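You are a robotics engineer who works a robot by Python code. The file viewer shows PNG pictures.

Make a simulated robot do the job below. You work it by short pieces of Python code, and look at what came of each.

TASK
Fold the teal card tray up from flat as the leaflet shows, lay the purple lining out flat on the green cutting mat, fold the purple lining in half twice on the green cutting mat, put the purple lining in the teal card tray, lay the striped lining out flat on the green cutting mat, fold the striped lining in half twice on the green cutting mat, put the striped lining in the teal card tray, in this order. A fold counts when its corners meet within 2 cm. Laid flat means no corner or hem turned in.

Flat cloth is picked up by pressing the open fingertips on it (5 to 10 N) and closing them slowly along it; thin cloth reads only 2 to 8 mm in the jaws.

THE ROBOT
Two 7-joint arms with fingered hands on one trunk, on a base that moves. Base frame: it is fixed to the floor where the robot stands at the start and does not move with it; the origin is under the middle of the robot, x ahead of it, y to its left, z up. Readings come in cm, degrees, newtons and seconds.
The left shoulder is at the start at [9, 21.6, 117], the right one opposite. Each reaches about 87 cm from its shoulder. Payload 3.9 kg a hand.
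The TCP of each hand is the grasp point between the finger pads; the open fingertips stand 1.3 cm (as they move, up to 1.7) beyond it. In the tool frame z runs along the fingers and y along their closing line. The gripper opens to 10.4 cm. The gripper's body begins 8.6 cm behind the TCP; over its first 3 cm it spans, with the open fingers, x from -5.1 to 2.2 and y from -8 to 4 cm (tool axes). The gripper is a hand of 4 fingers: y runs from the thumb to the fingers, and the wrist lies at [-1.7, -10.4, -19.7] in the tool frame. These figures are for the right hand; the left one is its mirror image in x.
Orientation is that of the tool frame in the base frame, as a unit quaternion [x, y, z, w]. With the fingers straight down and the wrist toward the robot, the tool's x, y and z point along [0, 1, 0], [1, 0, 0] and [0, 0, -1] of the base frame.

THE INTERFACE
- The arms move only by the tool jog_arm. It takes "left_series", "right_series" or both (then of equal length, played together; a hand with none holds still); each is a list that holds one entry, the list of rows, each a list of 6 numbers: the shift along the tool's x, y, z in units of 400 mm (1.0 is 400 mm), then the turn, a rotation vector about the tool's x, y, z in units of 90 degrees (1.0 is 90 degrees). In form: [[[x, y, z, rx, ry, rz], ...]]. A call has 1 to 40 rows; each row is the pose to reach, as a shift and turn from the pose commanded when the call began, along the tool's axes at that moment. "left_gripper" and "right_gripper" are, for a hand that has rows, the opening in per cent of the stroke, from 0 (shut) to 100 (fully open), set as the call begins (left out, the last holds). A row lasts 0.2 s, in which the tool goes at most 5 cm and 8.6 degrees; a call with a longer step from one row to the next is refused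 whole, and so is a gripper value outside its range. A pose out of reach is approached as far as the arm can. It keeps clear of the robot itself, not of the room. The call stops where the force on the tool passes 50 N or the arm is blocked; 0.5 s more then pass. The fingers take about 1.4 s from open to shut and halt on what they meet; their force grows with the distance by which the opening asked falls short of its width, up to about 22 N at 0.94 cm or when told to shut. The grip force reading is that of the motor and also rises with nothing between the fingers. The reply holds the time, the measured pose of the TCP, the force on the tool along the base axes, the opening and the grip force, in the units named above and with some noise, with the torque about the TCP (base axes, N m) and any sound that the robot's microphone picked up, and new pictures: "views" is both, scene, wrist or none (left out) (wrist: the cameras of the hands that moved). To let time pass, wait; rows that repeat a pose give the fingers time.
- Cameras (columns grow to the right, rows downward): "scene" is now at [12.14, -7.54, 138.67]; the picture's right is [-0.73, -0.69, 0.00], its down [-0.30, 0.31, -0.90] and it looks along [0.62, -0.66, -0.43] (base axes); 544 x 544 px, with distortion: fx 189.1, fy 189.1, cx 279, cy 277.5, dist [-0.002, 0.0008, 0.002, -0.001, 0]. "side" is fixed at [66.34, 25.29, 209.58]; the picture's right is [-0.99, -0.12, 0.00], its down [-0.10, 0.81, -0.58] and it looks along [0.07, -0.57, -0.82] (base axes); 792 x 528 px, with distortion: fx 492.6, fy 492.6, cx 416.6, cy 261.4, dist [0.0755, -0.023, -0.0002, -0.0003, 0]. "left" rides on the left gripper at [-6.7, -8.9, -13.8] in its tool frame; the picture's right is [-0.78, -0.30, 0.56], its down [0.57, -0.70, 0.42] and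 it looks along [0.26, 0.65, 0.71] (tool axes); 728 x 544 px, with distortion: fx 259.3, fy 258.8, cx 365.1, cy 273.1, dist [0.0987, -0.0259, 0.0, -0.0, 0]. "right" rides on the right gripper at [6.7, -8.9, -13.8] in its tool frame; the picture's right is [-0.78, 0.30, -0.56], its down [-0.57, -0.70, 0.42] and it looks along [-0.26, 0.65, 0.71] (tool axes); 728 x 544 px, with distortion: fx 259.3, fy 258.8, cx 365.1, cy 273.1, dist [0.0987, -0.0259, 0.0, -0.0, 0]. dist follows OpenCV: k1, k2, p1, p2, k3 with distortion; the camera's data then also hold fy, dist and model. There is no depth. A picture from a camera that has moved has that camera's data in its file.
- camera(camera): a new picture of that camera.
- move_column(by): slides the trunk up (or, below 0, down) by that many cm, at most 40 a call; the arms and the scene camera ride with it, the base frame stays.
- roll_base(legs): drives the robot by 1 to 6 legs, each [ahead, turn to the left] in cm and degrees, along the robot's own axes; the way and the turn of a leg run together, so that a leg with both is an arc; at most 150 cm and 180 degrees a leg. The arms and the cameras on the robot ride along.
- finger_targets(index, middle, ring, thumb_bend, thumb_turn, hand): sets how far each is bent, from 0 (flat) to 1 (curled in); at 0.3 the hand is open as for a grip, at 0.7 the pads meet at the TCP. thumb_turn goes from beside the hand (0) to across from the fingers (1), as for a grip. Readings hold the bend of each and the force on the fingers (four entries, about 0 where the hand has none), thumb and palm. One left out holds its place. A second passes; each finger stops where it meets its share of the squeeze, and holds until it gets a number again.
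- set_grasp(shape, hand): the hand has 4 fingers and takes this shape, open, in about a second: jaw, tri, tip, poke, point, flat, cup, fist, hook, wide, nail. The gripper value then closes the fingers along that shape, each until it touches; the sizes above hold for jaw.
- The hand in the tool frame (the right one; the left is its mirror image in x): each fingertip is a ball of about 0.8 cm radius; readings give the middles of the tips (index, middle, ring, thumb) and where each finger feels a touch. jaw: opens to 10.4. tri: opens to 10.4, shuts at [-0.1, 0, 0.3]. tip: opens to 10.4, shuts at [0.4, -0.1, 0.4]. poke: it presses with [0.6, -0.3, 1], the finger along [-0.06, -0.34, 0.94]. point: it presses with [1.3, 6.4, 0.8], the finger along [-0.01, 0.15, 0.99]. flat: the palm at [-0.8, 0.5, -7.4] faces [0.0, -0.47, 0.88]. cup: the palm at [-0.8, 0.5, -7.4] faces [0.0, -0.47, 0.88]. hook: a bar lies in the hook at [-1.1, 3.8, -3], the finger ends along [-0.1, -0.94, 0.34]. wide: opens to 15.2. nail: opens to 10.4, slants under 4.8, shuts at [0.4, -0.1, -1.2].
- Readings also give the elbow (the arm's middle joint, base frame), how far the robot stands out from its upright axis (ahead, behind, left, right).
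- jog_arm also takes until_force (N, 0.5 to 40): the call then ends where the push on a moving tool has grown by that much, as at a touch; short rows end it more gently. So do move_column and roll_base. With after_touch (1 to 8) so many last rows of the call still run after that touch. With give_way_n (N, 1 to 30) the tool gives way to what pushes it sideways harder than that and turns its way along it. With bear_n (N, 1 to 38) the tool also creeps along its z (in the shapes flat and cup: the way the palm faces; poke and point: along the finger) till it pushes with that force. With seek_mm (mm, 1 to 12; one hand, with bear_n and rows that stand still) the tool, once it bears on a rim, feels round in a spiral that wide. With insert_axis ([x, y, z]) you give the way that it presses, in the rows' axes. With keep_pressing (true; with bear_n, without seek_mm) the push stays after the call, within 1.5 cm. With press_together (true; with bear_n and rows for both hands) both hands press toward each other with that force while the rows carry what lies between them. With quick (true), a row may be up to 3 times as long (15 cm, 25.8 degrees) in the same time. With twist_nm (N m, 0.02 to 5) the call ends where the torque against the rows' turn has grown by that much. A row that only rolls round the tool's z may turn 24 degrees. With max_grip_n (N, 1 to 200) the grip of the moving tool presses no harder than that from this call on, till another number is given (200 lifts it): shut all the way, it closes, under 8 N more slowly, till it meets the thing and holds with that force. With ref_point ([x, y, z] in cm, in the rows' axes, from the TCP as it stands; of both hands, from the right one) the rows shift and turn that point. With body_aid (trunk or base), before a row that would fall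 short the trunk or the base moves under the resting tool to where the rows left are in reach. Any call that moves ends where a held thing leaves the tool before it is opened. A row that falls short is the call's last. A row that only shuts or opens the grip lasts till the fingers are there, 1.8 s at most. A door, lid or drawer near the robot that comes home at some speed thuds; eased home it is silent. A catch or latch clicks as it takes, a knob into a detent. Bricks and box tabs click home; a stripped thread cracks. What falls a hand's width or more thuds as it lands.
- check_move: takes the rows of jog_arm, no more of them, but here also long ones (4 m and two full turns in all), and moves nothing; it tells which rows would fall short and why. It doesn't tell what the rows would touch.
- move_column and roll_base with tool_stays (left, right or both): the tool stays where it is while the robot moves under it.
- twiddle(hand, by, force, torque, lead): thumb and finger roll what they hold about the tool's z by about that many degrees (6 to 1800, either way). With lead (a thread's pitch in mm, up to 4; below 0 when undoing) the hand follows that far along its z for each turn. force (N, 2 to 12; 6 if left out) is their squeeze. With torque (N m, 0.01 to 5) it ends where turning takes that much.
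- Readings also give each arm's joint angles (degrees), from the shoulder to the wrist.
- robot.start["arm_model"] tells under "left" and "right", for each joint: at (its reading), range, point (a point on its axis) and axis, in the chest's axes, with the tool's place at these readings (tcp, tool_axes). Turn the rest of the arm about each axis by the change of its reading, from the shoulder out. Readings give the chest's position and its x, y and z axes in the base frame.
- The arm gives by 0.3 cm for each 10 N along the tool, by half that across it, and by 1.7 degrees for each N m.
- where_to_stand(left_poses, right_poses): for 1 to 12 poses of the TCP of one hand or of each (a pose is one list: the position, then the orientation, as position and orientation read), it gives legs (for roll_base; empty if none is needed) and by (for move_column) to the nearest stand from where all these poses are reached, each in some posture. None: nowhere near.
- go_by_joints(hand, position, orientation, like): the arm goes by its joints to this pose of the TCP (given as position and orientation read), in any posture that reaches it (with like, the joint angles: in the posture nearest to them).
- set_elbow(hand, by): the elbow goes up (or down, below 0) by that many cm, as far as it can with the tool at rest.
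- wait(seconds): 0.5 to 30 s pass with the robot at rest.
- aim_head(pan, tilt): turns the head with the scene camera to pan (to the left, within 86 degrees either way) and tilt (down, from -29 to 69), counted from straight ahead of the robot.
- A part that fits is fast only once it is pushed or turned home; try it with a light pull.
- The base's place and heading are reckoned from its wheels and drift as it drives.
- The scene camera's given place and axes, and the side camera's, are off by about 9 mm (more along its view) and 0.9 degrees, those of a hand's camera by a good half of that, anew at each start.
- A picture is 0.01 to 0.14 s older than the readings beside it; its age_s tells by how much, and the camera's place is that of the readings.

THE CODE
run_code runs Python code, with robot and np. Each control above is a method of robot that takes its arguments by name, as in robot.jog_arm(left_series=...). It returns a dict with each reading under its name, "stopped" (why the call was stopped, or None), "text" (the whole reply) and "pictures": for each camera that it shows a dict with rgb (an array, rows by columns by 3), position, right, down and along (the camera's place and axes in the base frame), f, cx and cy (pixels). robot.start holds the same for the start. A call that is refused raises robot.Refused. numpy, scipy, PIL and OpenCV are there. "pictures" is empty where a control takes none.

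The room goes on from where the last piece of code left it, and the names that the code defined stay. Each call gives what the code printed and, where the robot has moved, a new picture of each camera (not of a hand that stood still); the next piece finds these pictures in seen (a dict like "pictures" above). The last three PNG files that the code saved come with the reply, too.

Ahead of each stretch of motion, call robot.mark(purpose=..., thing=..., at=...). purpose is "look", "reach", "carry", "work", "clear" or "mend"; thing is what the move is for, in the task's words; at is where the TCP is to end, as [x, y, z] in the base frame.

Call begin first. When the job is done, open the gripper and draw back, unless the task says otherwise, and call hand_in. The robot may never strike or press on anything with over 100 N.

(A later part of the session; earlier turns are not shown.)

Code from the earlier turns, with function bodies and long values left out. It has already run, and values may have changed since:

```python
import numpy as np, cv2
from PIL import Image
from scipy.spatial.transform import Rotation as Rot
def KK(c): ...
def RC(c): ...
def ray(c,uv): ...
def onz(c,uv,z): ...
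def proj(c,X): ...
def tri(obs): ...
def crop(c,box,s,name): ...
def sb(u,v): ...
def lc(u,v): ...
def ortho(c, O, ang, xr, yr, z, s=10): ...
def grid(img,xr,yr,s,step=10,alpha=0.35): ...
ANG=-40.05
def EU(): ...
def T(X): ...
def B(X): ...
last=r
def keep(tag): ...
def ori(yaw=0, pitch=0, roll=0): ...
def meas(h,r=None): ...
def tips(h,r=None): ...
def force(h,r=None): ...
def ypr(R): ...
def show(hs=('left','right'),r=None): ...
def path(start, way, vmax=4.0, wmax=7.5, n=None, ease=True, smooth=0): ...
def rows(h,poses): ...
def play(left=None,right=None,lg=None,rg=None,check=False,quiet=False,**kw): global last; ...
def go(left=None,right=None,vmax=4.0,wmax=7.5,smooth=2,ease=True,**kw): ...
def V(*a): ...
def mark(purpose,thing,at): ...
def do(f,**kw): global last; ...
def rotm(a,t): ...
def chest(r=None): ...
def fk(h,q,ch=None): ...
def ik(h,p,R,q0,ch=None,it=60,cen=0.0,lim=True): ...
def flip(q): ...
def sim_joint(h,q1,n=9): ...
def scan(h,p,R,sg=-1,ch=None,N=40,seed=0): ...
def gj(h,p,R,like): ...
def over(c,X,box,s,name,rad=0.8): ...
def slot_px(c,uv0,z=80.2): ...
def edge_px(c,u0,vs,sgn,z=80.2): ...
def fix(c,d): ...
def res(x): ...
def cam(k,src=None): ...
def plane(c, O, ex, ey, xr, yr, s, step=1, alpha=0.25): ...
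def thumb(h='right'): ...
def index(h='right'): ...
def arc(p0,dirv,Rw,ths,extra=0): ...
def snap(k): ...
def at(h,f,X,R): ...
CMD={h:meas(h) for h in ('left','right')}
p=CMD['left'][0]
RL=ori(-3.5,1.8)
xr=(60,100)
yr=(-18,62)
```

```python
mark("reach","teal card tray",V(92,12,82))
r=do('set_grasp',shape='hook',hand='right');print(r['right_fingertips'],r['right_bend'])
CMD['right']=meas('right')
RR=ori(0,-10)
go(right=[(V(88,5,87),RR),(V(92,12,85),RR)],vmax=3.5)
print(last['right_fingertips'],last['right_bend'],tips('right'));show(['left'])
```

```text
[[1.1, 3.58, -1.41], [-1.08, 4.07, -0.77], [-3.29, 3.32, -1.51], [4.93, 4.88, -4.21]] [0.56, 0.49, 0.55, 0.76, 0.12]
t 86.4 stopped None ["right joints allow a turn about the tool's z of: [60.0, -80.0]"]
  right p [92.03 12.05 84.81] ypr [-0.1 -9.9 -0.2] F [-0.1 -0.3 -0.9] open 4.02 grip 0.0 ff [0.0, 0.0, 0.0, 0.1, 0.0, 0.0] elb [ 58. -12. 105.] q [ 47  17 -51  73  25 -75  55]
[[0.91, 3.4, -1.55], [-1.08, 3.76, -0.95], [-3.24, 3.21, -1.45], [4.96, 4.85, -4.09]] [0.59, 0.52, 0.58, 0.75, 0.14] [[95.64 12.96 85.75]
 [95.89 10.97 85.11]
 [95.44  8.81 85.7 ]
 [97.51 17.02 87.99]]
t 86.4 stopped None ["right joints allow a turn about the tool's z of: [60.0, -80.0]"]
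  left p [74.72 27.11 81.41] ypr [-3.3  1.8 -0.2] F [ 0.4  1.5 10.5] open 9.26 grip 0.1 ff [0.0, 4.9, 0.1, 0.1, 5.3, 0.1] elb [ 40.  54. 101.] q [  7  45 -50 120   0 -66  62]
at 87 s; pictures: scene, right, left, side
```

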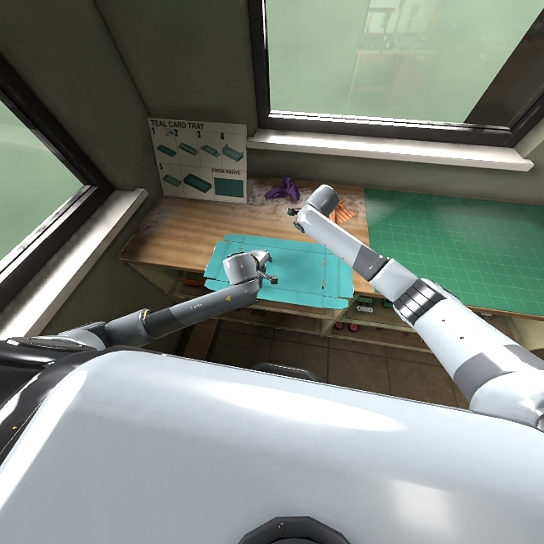

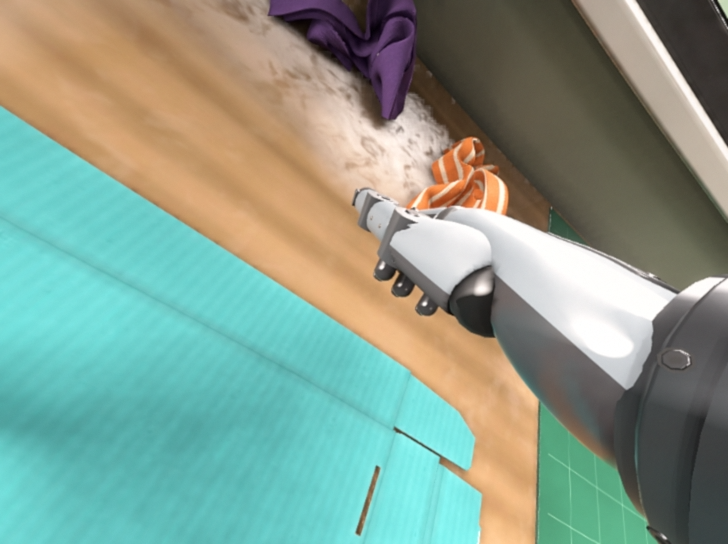

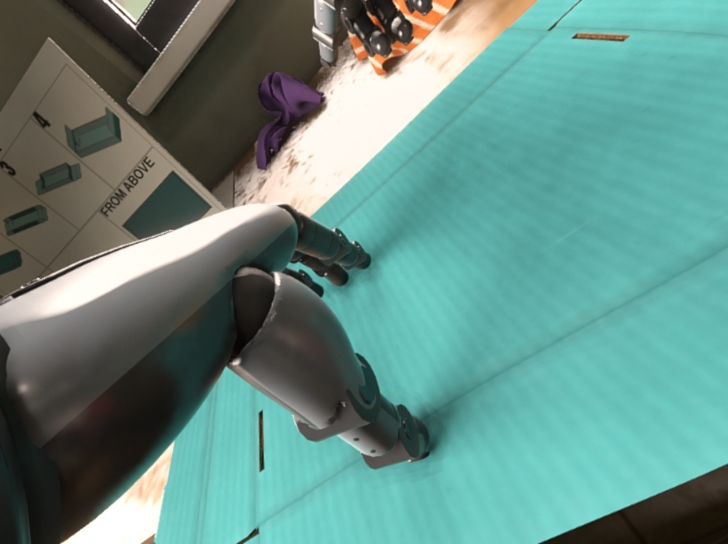

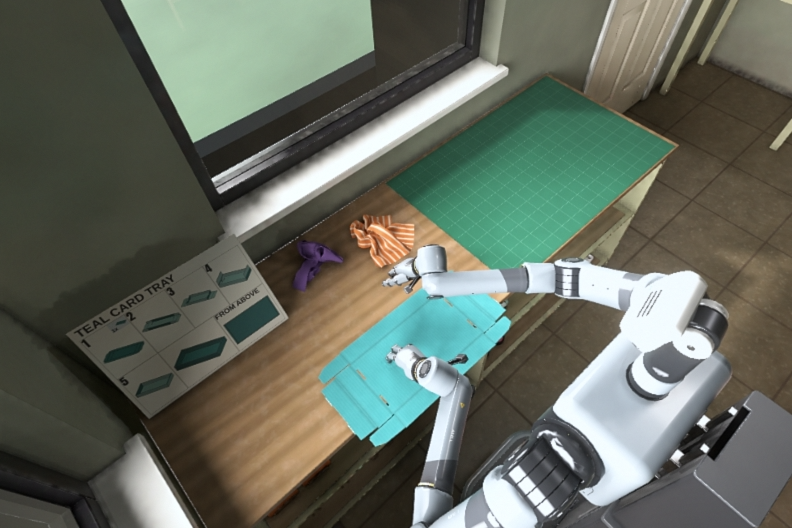

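```python
go(right=[at('right',1,(94.3,11,81.35),RR)],vmax=2)
print(tips('right'))
def about(pose,c,axis,deg):
    Rm=rotm(V(*axis),np.radians(deg));return (V(*c)+Rm@(pose[0]-V(*c)),Rm@pose[1])
CMD['left']=meas('left');PL0=CMD['left']
mark("work","teal card tray",about(PL0,(73.05,0,80),(0,-1,0),9.5)[0])
play(left=[about(PL0,(73.05,0,80),(0,-1,0),a) for a in (1,3,5,7,8.5,9.5,9.5)],bear_n=6,keep_pressing=True)
print(tips('left'))
```

```text
t 90.8 stopped None ["right joints allow a turn about the tool's z of: [60.0, -80.0]"]
  right p [90.55 12.19 80.99] ypr [-0.1 -9.9 -0.2] F [-0.1 -0.3 -0.2] open 4.02 grip 0.1 ff [0.0, 0.0, 0.1, 0.0, 0.1, 0.0] elb [ 57. -12. 104.] q [ 44  17 -55  73  23 -71  58]
[[94.16 13.1  81.93]
 [94.42 11.11 81.29]
 [93.96  8.95 81.88]
 [96.03 17.16 84.17]]
t 93.0 stopped None ["left joints allow a turn about the tool's z of: [80.0, -70.0]"]
  left p [74.33 26.96 81.62] ypr [-3.7 10.4  0.2] F [-1.3  1.   7. ] open 9.18 grip 0.1 ff [0.0, 2.5, 0.1, 0.1, 5.2, 0.1] elb [ 37.  55. 101.] q [  2  45 -50 120 -15 -60  67]
[[80.09 25.35 82.4 ]
 [80.36 27.71 82.27]
 [80.54 30.02 82.66]
 [68.84 27.24 80.47]]
at 93 s; pictures: scene, right, left, side
```

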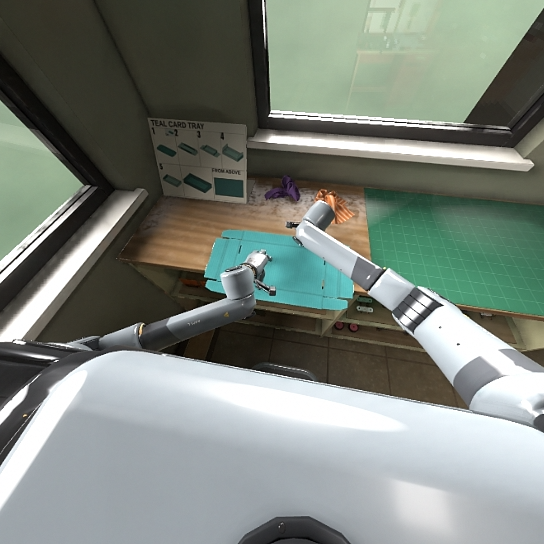

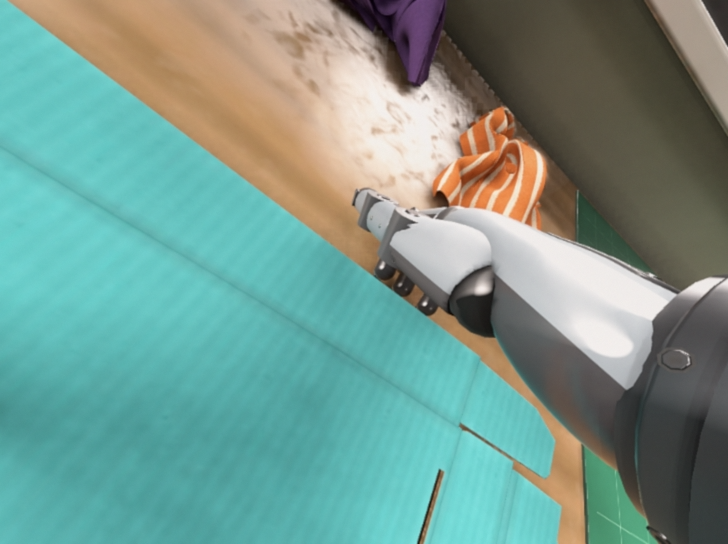

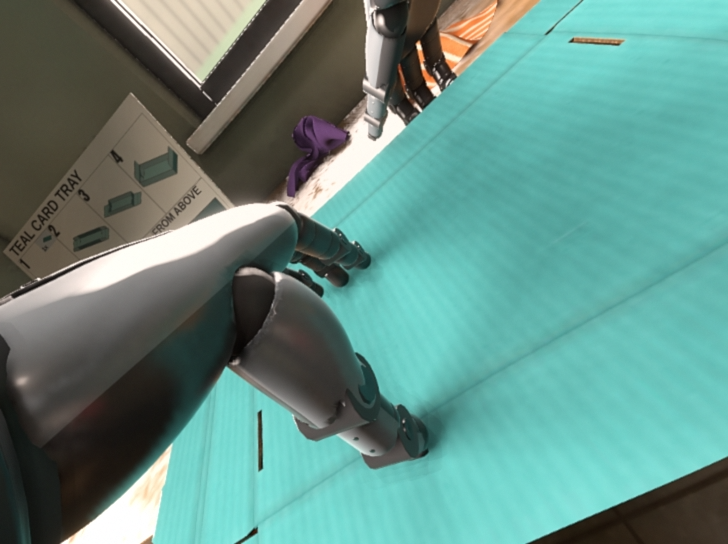

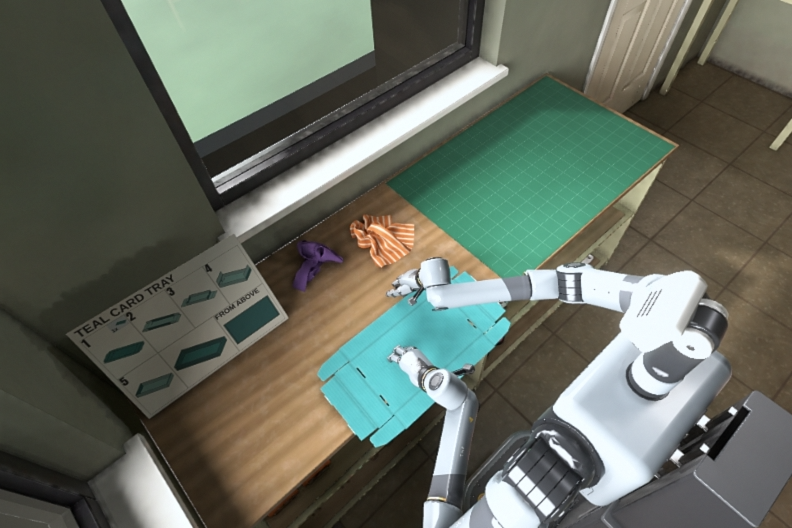

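```python
mark("work","teal card tray",at('right',1,(91.2,11,81.15),RR)[0])
go(right=[at('right',1,(93.5,11,81.15),RR),at('right',1,(91.2,11,81.15),RR)],vmax=1.2)
print(tips('right'))
CMD['left']=meas('left');PL1=CMD['left']
play(left=[about(PL1,(73.05,0,80),(0,-1,0),-a) for a in (1,2.5,4,5.5,7,8.5,10,11,11,11)],bear_n=14,keep_pressing=True)
print(tips('left'));show(['right']);print(tips('right'))
```

```text
t 95.5 stopped None ["right joints allow a turn about the tool's z of: [70.0, -100.0]"]
  right p [87.53 12.21 80.8 ] ypr [-0.1 -9.9 -0.2] F [0.4 0.1 0. ] open 4.02 grip 0.0 ff [0.1, 0.0, 0.2, 0.0, 0.3, 0.1] elb [ 55. -14. 103.] q [ 40  19 -55  81  20 -74  60]
[[91.14 13.13 81.74]
 [91.39 11.13 81.1 ]
 [90.94  8.98 81.69]
 [93.01 17.18 83.98]]
t 98.2 stopped None ["left joints allow a turn about the tool's z of: [180.0, -40.0]"]
  left p [74.69 26.8  81.97] ypr [-3.4  2.2 -0.2] F [-7.7  2.5 17.8] open 10.37 grip 0.0 ff [0.0, 18.0, 0.0, 0.0, 0.1, 0.0] elb [ 40.  55. 101.] q [  7  45 -49 121   0 -67  62]
[[80.52 25.22 81.91]
 [80.54 27.5  81.67]
 [80.98 29.89 82.12]
 [68.56 27.16 81.68]]
t 98.2 stopped None ["left joints allow a turn about the tool's z of: [180.0, -40.0]"]
  right p [87.25 12.1  80.6 ] ypr [ -0.  -10.8   0.2] F [ 3.7 -1.8 -8.1] open 4.02 grip 0.1 ff [4.4, 0.3, 4.0, 0.0, 0.1, 0.0] elb [ 55. -14. 103.] q [ 40  19 -55  80  21 -74  59]
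[[90.89 13.   81.49]
 [91.09 10.97 80.85]
 [90.67  8.86 81.41]
 [92.79 17.04 83.73]]
at 98 s; pictures: scene, right, left, side
```

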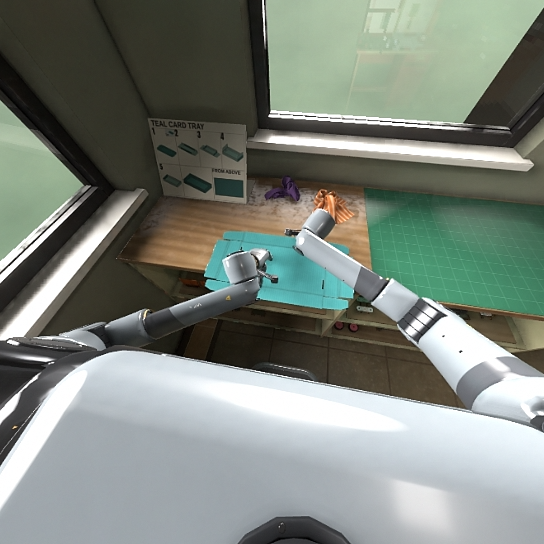

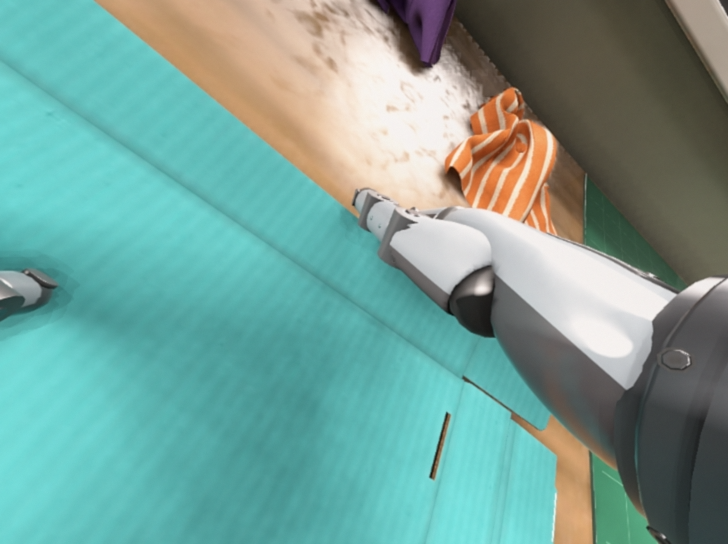

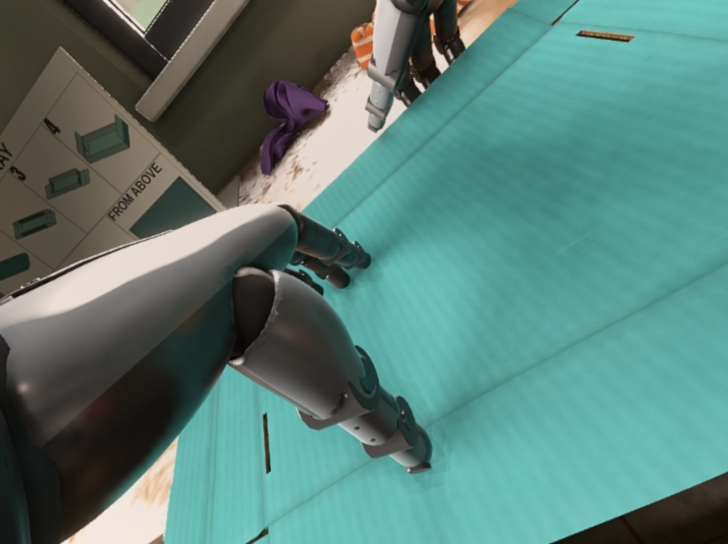

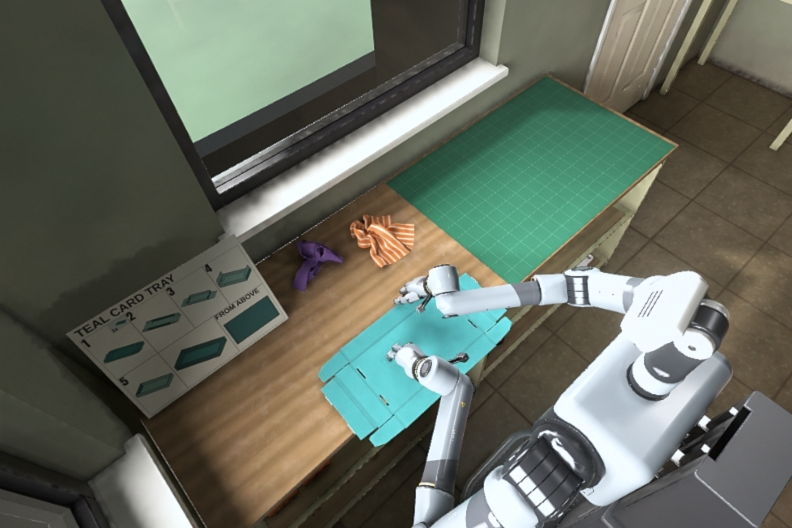

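```python
CMD['left']=meas('left')
play(left=[CMD['left']]*4,bear_n=26,keep_pressing=True)
print(tips('left'));show(['right']);print(tips('right'))
cr=snap('right');cl=snap('left')
def tcam(c): 
    c=dict(c);c['position']=T(c['position']);
    for k in ('right','down','along'): c[k]=T(c[k])
    return c
Image.fromarray(np.hstack([cl['rgb'],cr['rgb']])).save('a.png')
```

```text
t 99.5 stopped None ["left joints allow a turn about the tool's z of: [180.0, -40.0]"]
  left p [74.7  26.88 81.57] ypr [-3.4  2.9 -0.4] F [-9.8  2.1 23.6] open 10.37 grip 0.2 ff [0.0, 22.3, 0.1, 0.1, 0.7, 0.1] elb [ 40.  55. 101.] q [  6  45 -49 120  -2 -66  62]
[[80.53 25.3  81.59]
 [81.12 27.59 81.53]
 [80.98 29.98 81.79]
 [68.82 27.3  81.2 ]]
t 99.5 stopped None ["left joints allow a turn about the tool's z of: [180.0, -40.0]"]
  right p [87.24 12.06 80.58] ypr [ -0.1 -10.9   0.2] F [ 3.8 -0.8 -9.1] open 4.02 grip 0.2 ff [7.2, 1.1, 3.6, 0.1, 0.0, 0.0] elb [ 55. -13. 103.] q [ 40  19 -55  80  21 -74  59]
[[90.87 12.96 81.46]
 [91.07 10.92 80.82]
 [90.65  8.81 81.38]
 [92.79 16.99 83.7 ]]
at 100 s; pictures: scene, left, side, a.png
```

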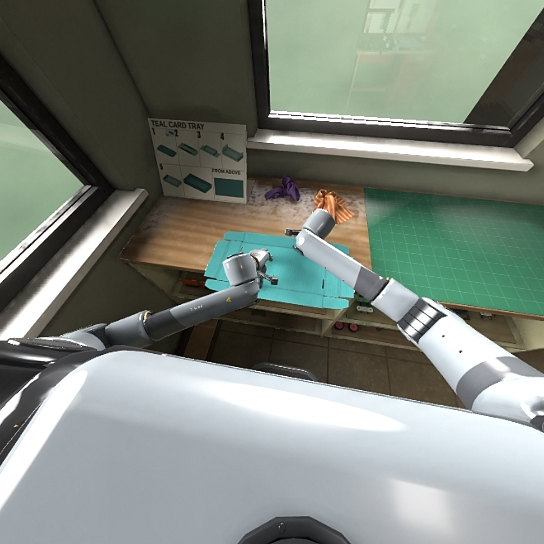

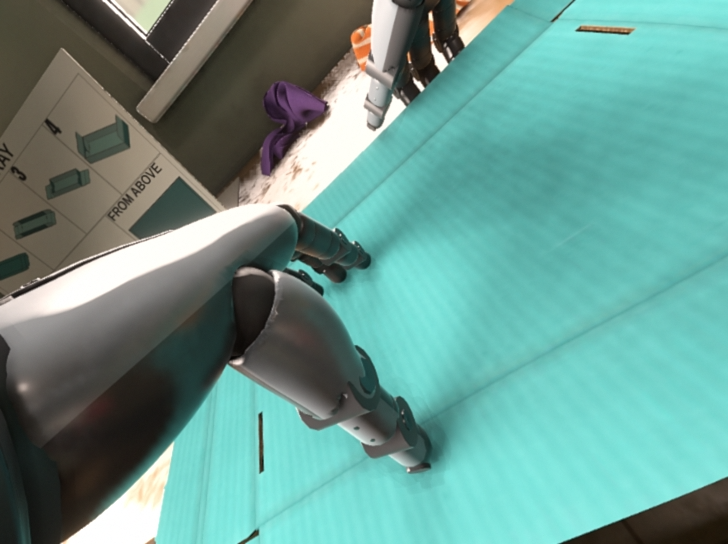

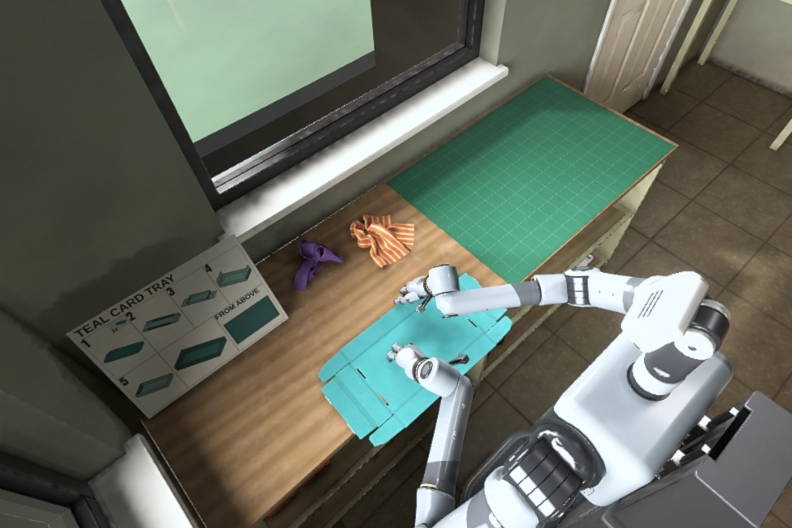

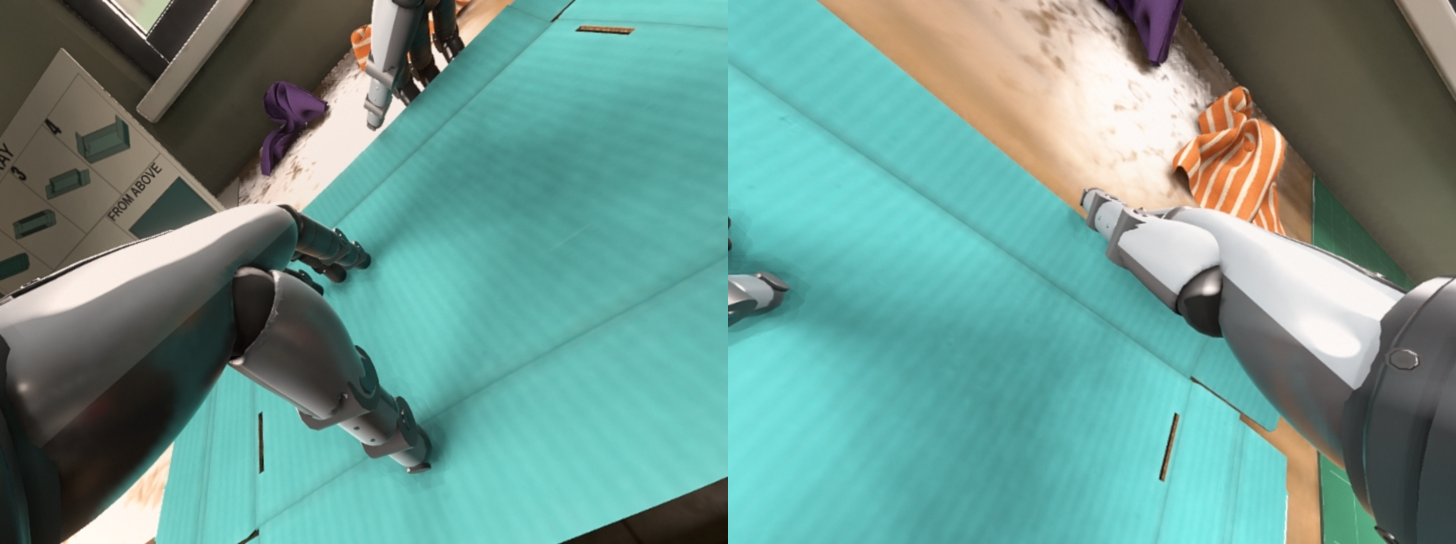

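```python
def sync(h):
    p,R=meas(h);F=force(h)
    CMD[h]=(p-F*V(.025,.025,.05),R) if np.linalg.norm(F)>2.5 else (p,R)
sync('left');sync('right');print(CMD['left'][0],CMD['right'][0])
hook0=np.array(last['right_fingertips'][0])
def atp(X,R,off): return (V(*X)-R@off,R)
RR=ori(25,-10)
wl=[(V(74.7,27,84),ori(-10,1.5)),(V(78.8,23,84),ori(-75,1.5))];wr=[atp((90.9,13,81.8),RR,hook0)]
go(left=wl,right=wr,check=True)
HC=V(87.5,13,80.2)
def wallpt(th,r,off=0.9): 
    t=np.radians(th);return HC+V(r*np.cos(t)+off*np.sin(t),0,r*np.sin(t)-off*np.cos(t))
go(left=wl+[(V(78.8,23,81.3),ori(-75,1.5))]*2,right=wr+[atp(wallpt(t,3.9),RR,hook0) for t in (50,70,90,110,125)],check=True)
print([ (t,wallpt(t,3.9)) for t in (35,50,70,90,110,125)])
```

```text
[74.95 26.83 80.39] [87.14 12.08 81.03]
every row is in reach
left fingertips at the last pose, as now bent (base frame): [[71.6, -37.7, 83.4], [73.5, -39.1, 83.3], [75.8, -39.8, 83.5], [77.7, -27.5, 83.5]]
right fingertips at the last pose, as now bent (base frame): [[78.3, -48.5, 81.6], [77.9, -50.6, 81.0], [76.9, -52.6, 81.6], [81.0, -45.1, 83.8]]
every row is in reach
left fingertips at the last pose, as now bent (base frame): [[71.5, -37.6, 80.7], [73.4, -39.0, 80.6], [75.7, -39.7, 80.8], [77.6, -27.4, 80.8]]
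right fingertips at the last pose, as now bent (base frame): [[74.5, -45.3, 83.7], [74.1, -47.4, 83.1], [73.2, -49.4, 83.6], [77.2, -41.9, 85.9]]
[(35, array([91.21, 13.  , 81.7 ])), (50, array([90.7 , 13.  , 82.61])), (70, array([89.68, 13.  , 83.56])), (90, array([88.4, 13. , 84.1])), (110, array([87.01, 13.  , 84.17])), (125, array([86.  , 13.  , 83.91]))]
at 100 s; pictures: scene, side
```

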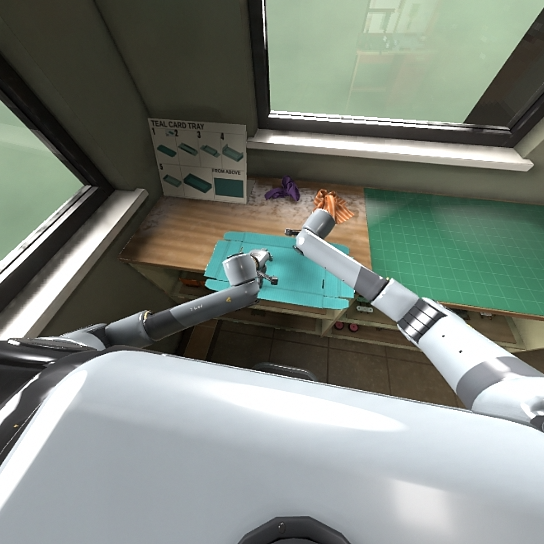

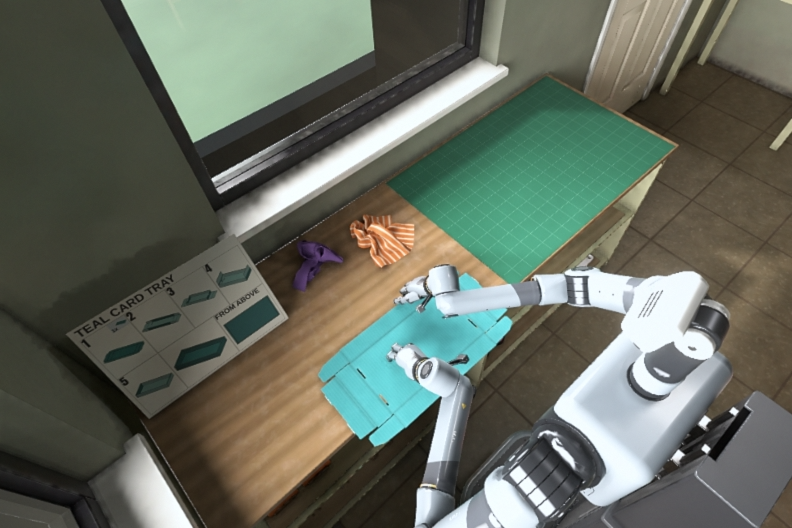

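```python
mark("reach","teal card tray",V(78.8,25,81.3))
RL=ori(-75,1.5)
go(left=[(V(74.9,26.9,83.5),ori(-4,1.5)),(V(78.8,25,83.8),RL)],smooth=1)
sync('left');sync('right');print(tips('left'));show(['right'])
```

```text
t 102.6 stopped None ["left joints allow a turn about the tool's z of: [120.0, -90.0]"]
  left p [78.72 25.16 83.32] ypr [-75.    0.6  -2.8] F [-0.2 -0.3  0.5] open 10.37 grip 0.0 ff [0.1, 0.0, 0.0, 0.0, 0.1, 0.0] elb [ 51.  57. 111.] q [ 37  57 -54 106  84 -50 -32]
[[79.05 19.14 83.15]
 [81.3  19.65 82.92]
 [83.63 20.17 83.15]
 [77.04 30.99 83.17]]
t 102.6 stopped None ["left joints allow a turn about the tool's z of: [120.0, -90.0]"]
  right p [87.49 12.09 80.74] ypr [ -0.  -10.    0.2] F [ 0.6 -0.7  0.8] open 4.01 grip 0.0 ff [0.1, 0.1, 0.0, 0.1, 0.0, 0.0] elb [ 55. -13. 102.] q [ 40  19 -55  81  20 -74  60]
at 103 s; pictures: scene, left, side
```

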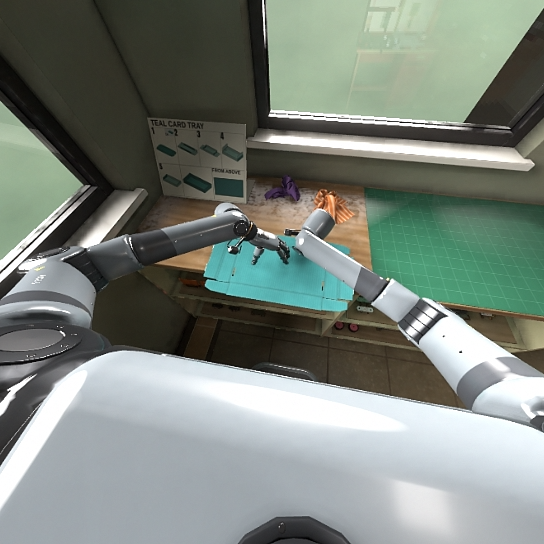

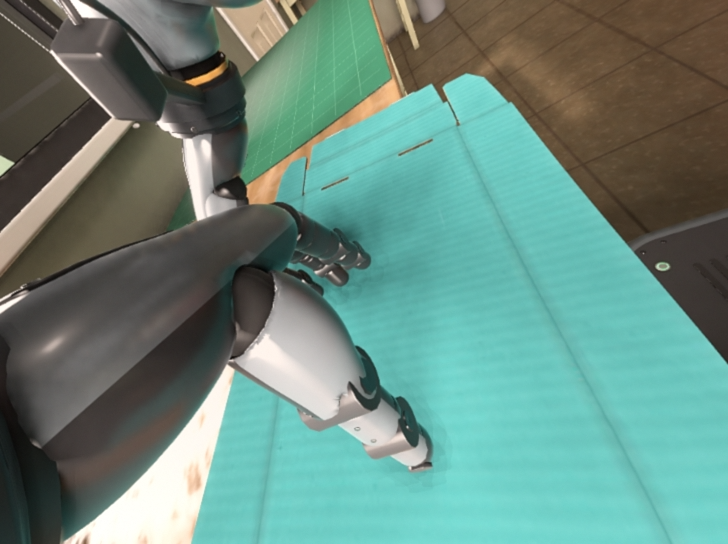

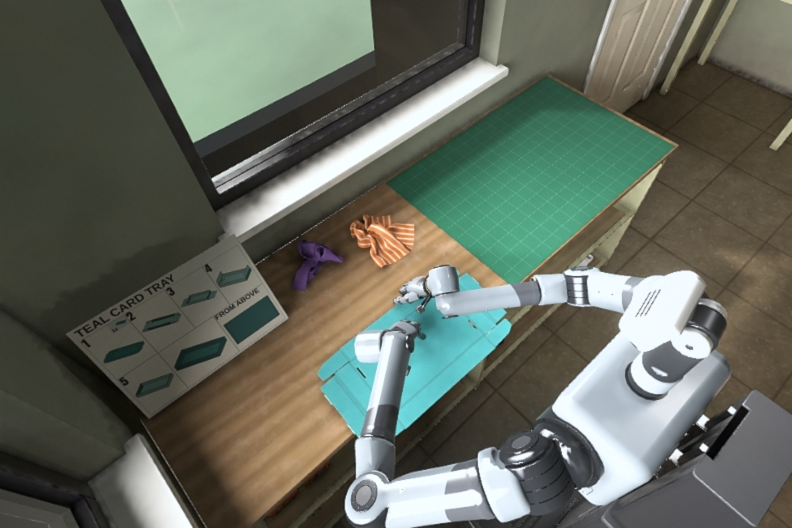

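```python
mark("work","teal card tray",V(79,25,81.3))
RL=ori(-75,1.0,-4)
play(left=[(V(79,25,z),RL) for z in (82.9,82.5,82.1,81.8,81.5,81.5,81.5,81.5,81.5)],bear_n=28,keep_pressing=True)
print(tips('left'));show(['right']);print(tips('right'))
xr=(62,96);yr=(-8,48)
Image.fromarray(np.vstack([grid(ortho(snap(k),(0,0),ANG,xr,yr,z,18),xr,yr,18,2,0.2) for k,z in (('left',80.2),('right',80.2))])).save('a.png')
```

```text
t 104.9 stopped None ["left joints allow a turn about the tool's z of: [120.0, -90.0]"]
  left p [79.09 24.81 81.61] ypr [-75.2   3.2  -3.1] F [-7.   8.3 28.8] open 10.12 grip 0.0 ff [0.0, 23.5, 0.0, 0.0, 5.5, 0.1] elb [ 51.  56. 110.] q [ 35  54 -54 102  86 -48 -37]
[[79.4  18.79 81.71]
 [81.54 19.48 81.44]
 [83.99 19.8  81.69]
 [77.58 30.56 81.22]]
t 104.9 stopped None ["left joints allow a turn about the tool's z of: [120.0, -90.0]"]
  right p [87.29 12.26 80.56] ypr [ -0.  -10.5   0.2] F [ 5.2 -1.9 -8.1] open 4.0 grip 0.1 ff [7.7, 5.4, 6.3, 0.0, 0.1, 0.1] elb [ 56. -14. 102.] q [ 40  19 -55  80  21 -74  59]
[[90.93 13.24 81.47]
 [91.12 11.13 80.83]
 [90.71  9.02 81.39]
 [92.81 17.2  83.71]]
at 105 s; pictures: scene, left, side, a.png
```

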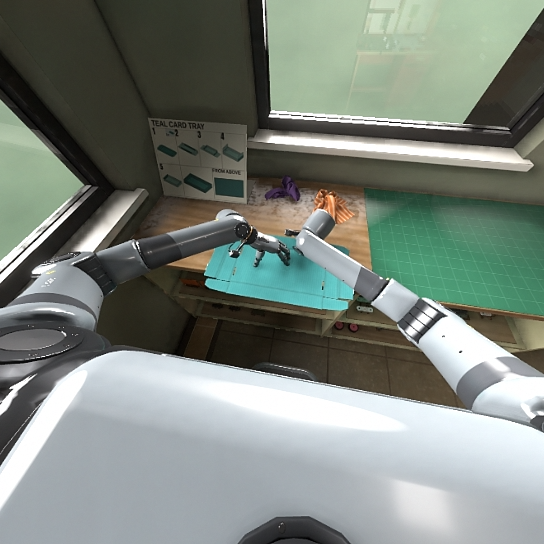

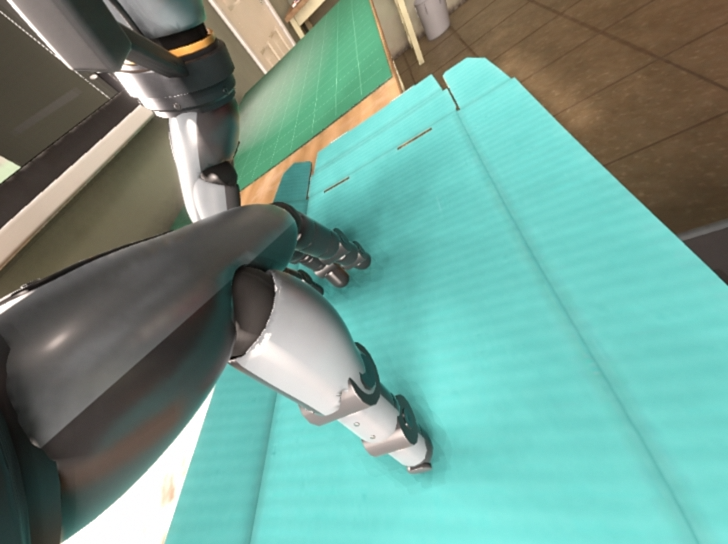

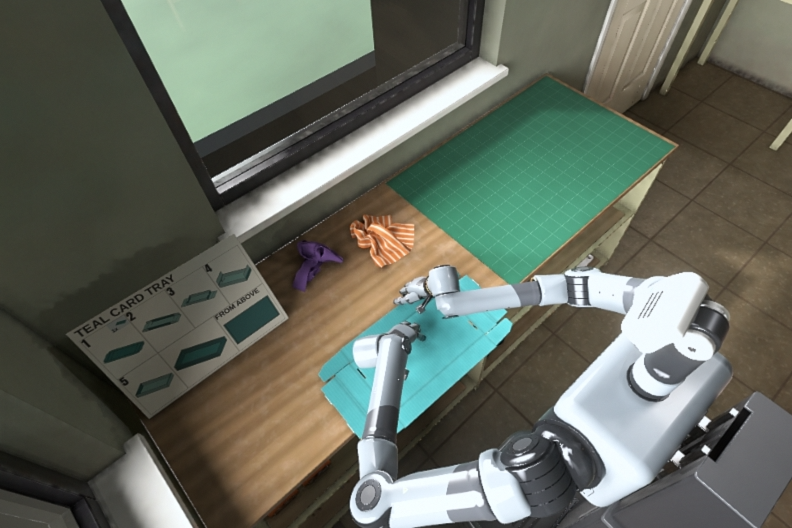

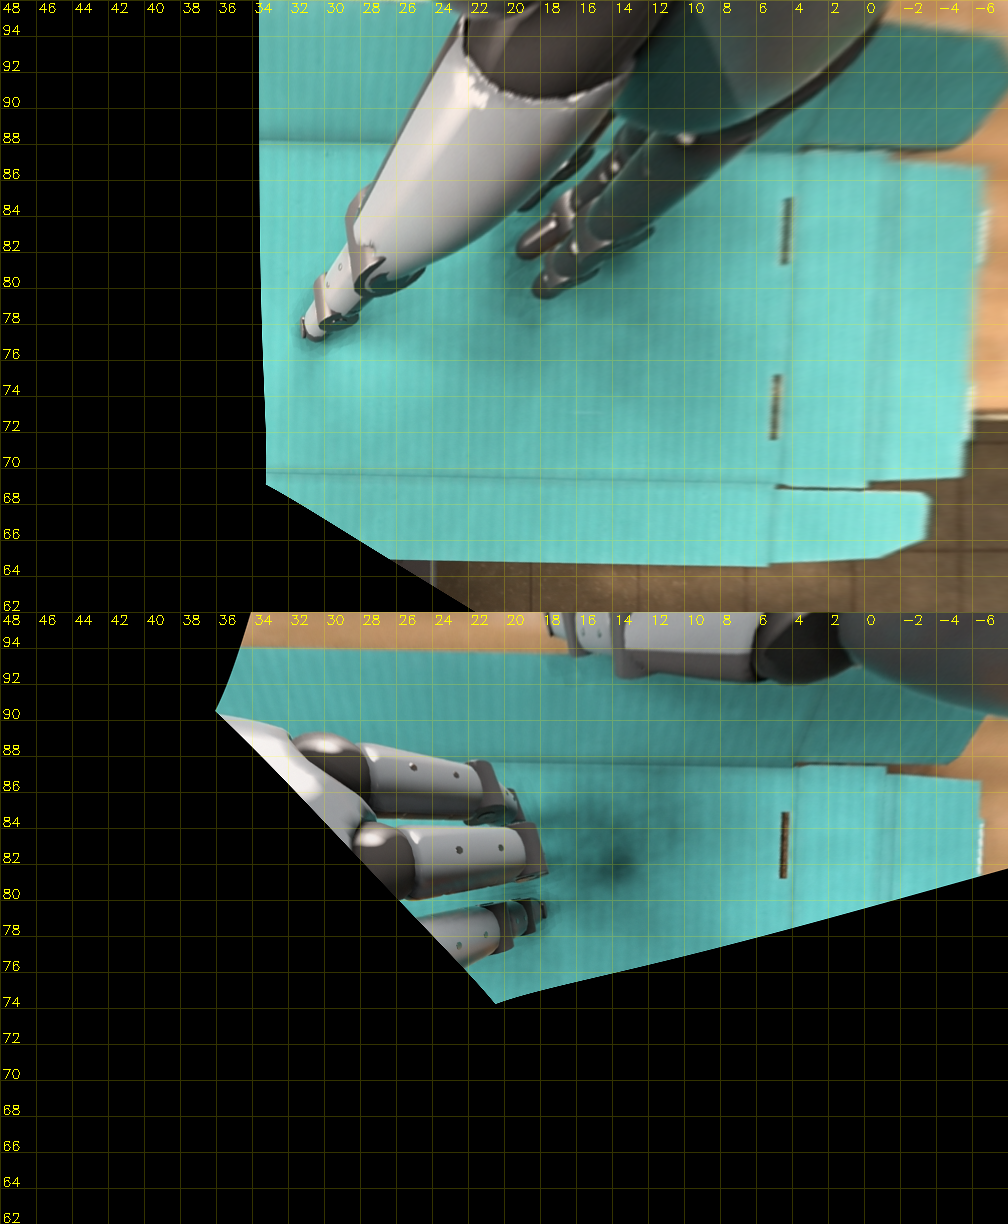

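```python
CMD['left']=meas('left');p,R=CMD['left']
play(left=[(p,R@Rot.from_euler('y',-1.5,degrees=True).as_matrix())]*3,bear_n=34,keep_pressing=True)
HC=V(87.4,13.2,80.2)
CMD['right']=(V(87.49,12.15,80.76),ori(0,-10))
RR=ori(0,-10)
play(right=[atp(wallpt(t,r),RR,hook0) for t,r in ((36,3.9),(41,4.05),(46,4.15),(51,4.2),(56,4.2),(56,4.2),(56,4.2))])
print(tips('right'),T(last['right_mean force']),last['right_touch']);show(['left']);print(tips('left'))
```

```text
t 105.9 stopped None ["left joints allow a turn about the tool's z of: [120.0, -90.0]"]
  left p [79.14 24.83 81.27] ypr [-75.    2.9  -4.5] F [-5.8  8.3 32.6] open 10.4 grip 0.0 ff [0.0, 23.0, 0.0, 0.1, 10.1, 0.0] elb [ 52.  56. 109.] q [ 36  54 -54 100  88 -50 -38]
t 107.8 stopped None ["right joints allow a turn about the tool's z of: [80.0, -100.0]"]
  right p [86.62 12.11 81.56] ypr [ -0.  -11.2   0.1] F [  3.1  -1.5 -13.1] open 4.01 grip 0.0 ff [5.8, 0.1, 5.5, 0.0, 0.0, 0.0] elb [ 55. -14. 102.] q [ 39  20 -54  84  21 -77  60]
[[90.41 13.13 82.52]
 [90.64 11.07 81.82]
 [90.05  8.83 82.34]
 [92.18 17.05 84.64]] [  3.32  -2.35 -14.04] [[1.03, 2.87, -1.83], None, [-3.22, 2.72, -1.79], None]
t 107.8 stopped None ["right joints allow a turn about the tool's z of: [80.0, -100.0]"]
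  left p [79.27 24.62 81.24] ypr [-75.2   2.5  -4.7] F [-4.1  4.1 33.1] open 9.71 grip 0.0 ff [0.0, 19.1, 0.0, 0.0, 13.3, 0.1] elb [ 52.  56. 109.] q [ 36  53 -54 100  88 -50 -37]
[[79.57 18.59 81.31]
 [81.94 18.61 81.08]
 [84.16 19.6  81.15]
 [77.61 30.58 80.98]]
at 108 s; pictures: scene, right, side
```

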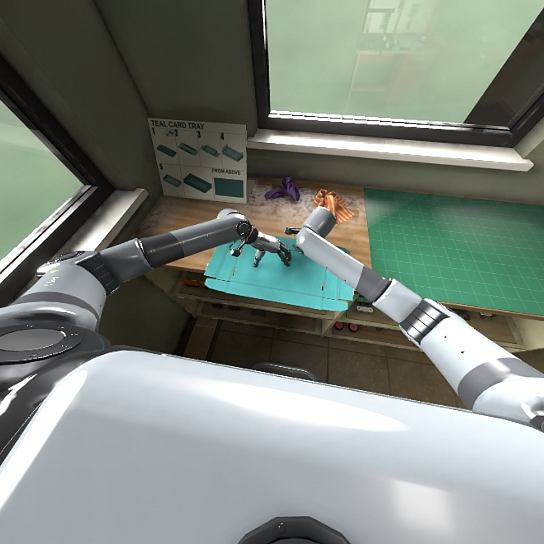

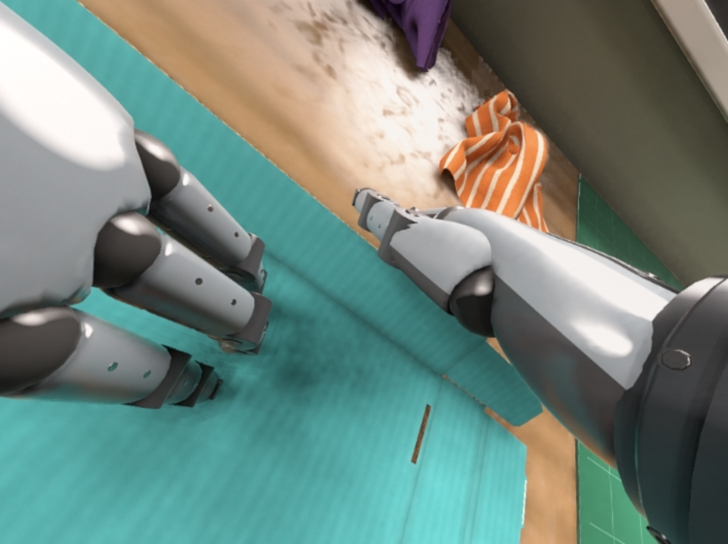

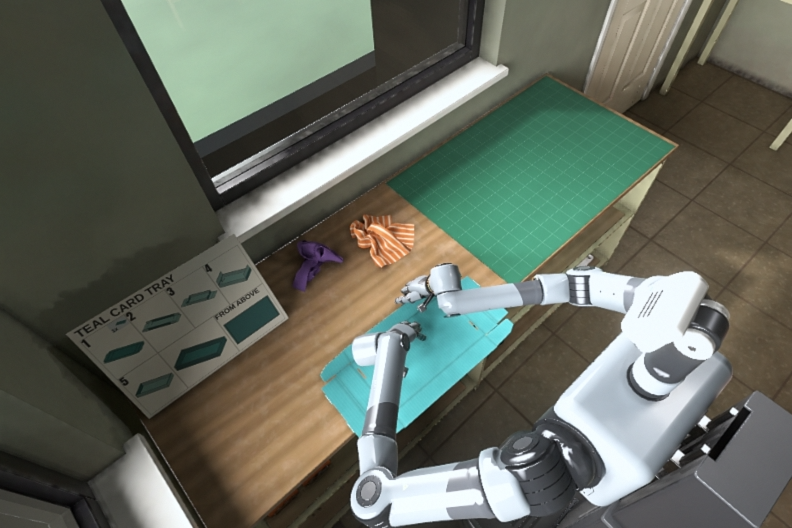

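```python
play(right=[atp(wallpt(t,r),RR,hook0) for t,r in ((62,4.2),(69,4.15),(76,4.1),(83,4.05),(90,4.0),(90,4.0),(90,4.0))])
print(tips('right'),T(last['right_mean force']),last['right_touch']);show(['left']);print(tips('left'))
xr=(62,96);yr=(-8,48)
Image.fromarray(np.vstack([grid(ortho(snap(k),(0,0),ANG,xr,yr,z,16),xr,yr,16,2,0.2) for k,z in (('left',80.2),('right',80.2))])).save('a.png')
```

```text
t 109.9 stopped None ["right joints allow a turn about the tool's z of: [90.0, -120.0]"]
  right p [84.57 12.04 83.11] ypr [ -0.  -10.4   0.3] F [ 8.5 -1.1 -5.7] open 3.97 grip 0.1 ff [3.8, 0.0, 4.6, 0.0, 0.0, 0.0] elb [ 54. -15. 102.] q [ 37  21 -54  90  19 -80  61]
[[88.08 13.11 84.09]
 [88.59 11.01 83.43]
 [87.99  8.77 83.93]
 [90.09 16.98 86.28]] [ 8.08 -0.5  -6.95] [[1.14, 2.86, -1.57], None, [-3.11, 2.65, -1.5], None]
t 109.9 stopped None ["right joints allow a turn about the tool's z of: [90.0, -120.0]"]
  left p [79.23 24.56 81.17] ypr [-75.2   2.7  -4.7] F [-4.   0.8 33.4] open 10.39 grip 0.0 ff [0.1, 20.2, 0.1, 0.1, 13.0, 0.0] elb [ 52.  56. 109.] q [ 36  53 -54 100  88 -50 -37]
[[79.53 18.53 81.26]
 [81.86 18.7  81.09]
 [84.12 19.54 81.1 ]
 [77.63 30.56 80.83]]
at 110 s; pictures: scene, right, side, a.png
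```

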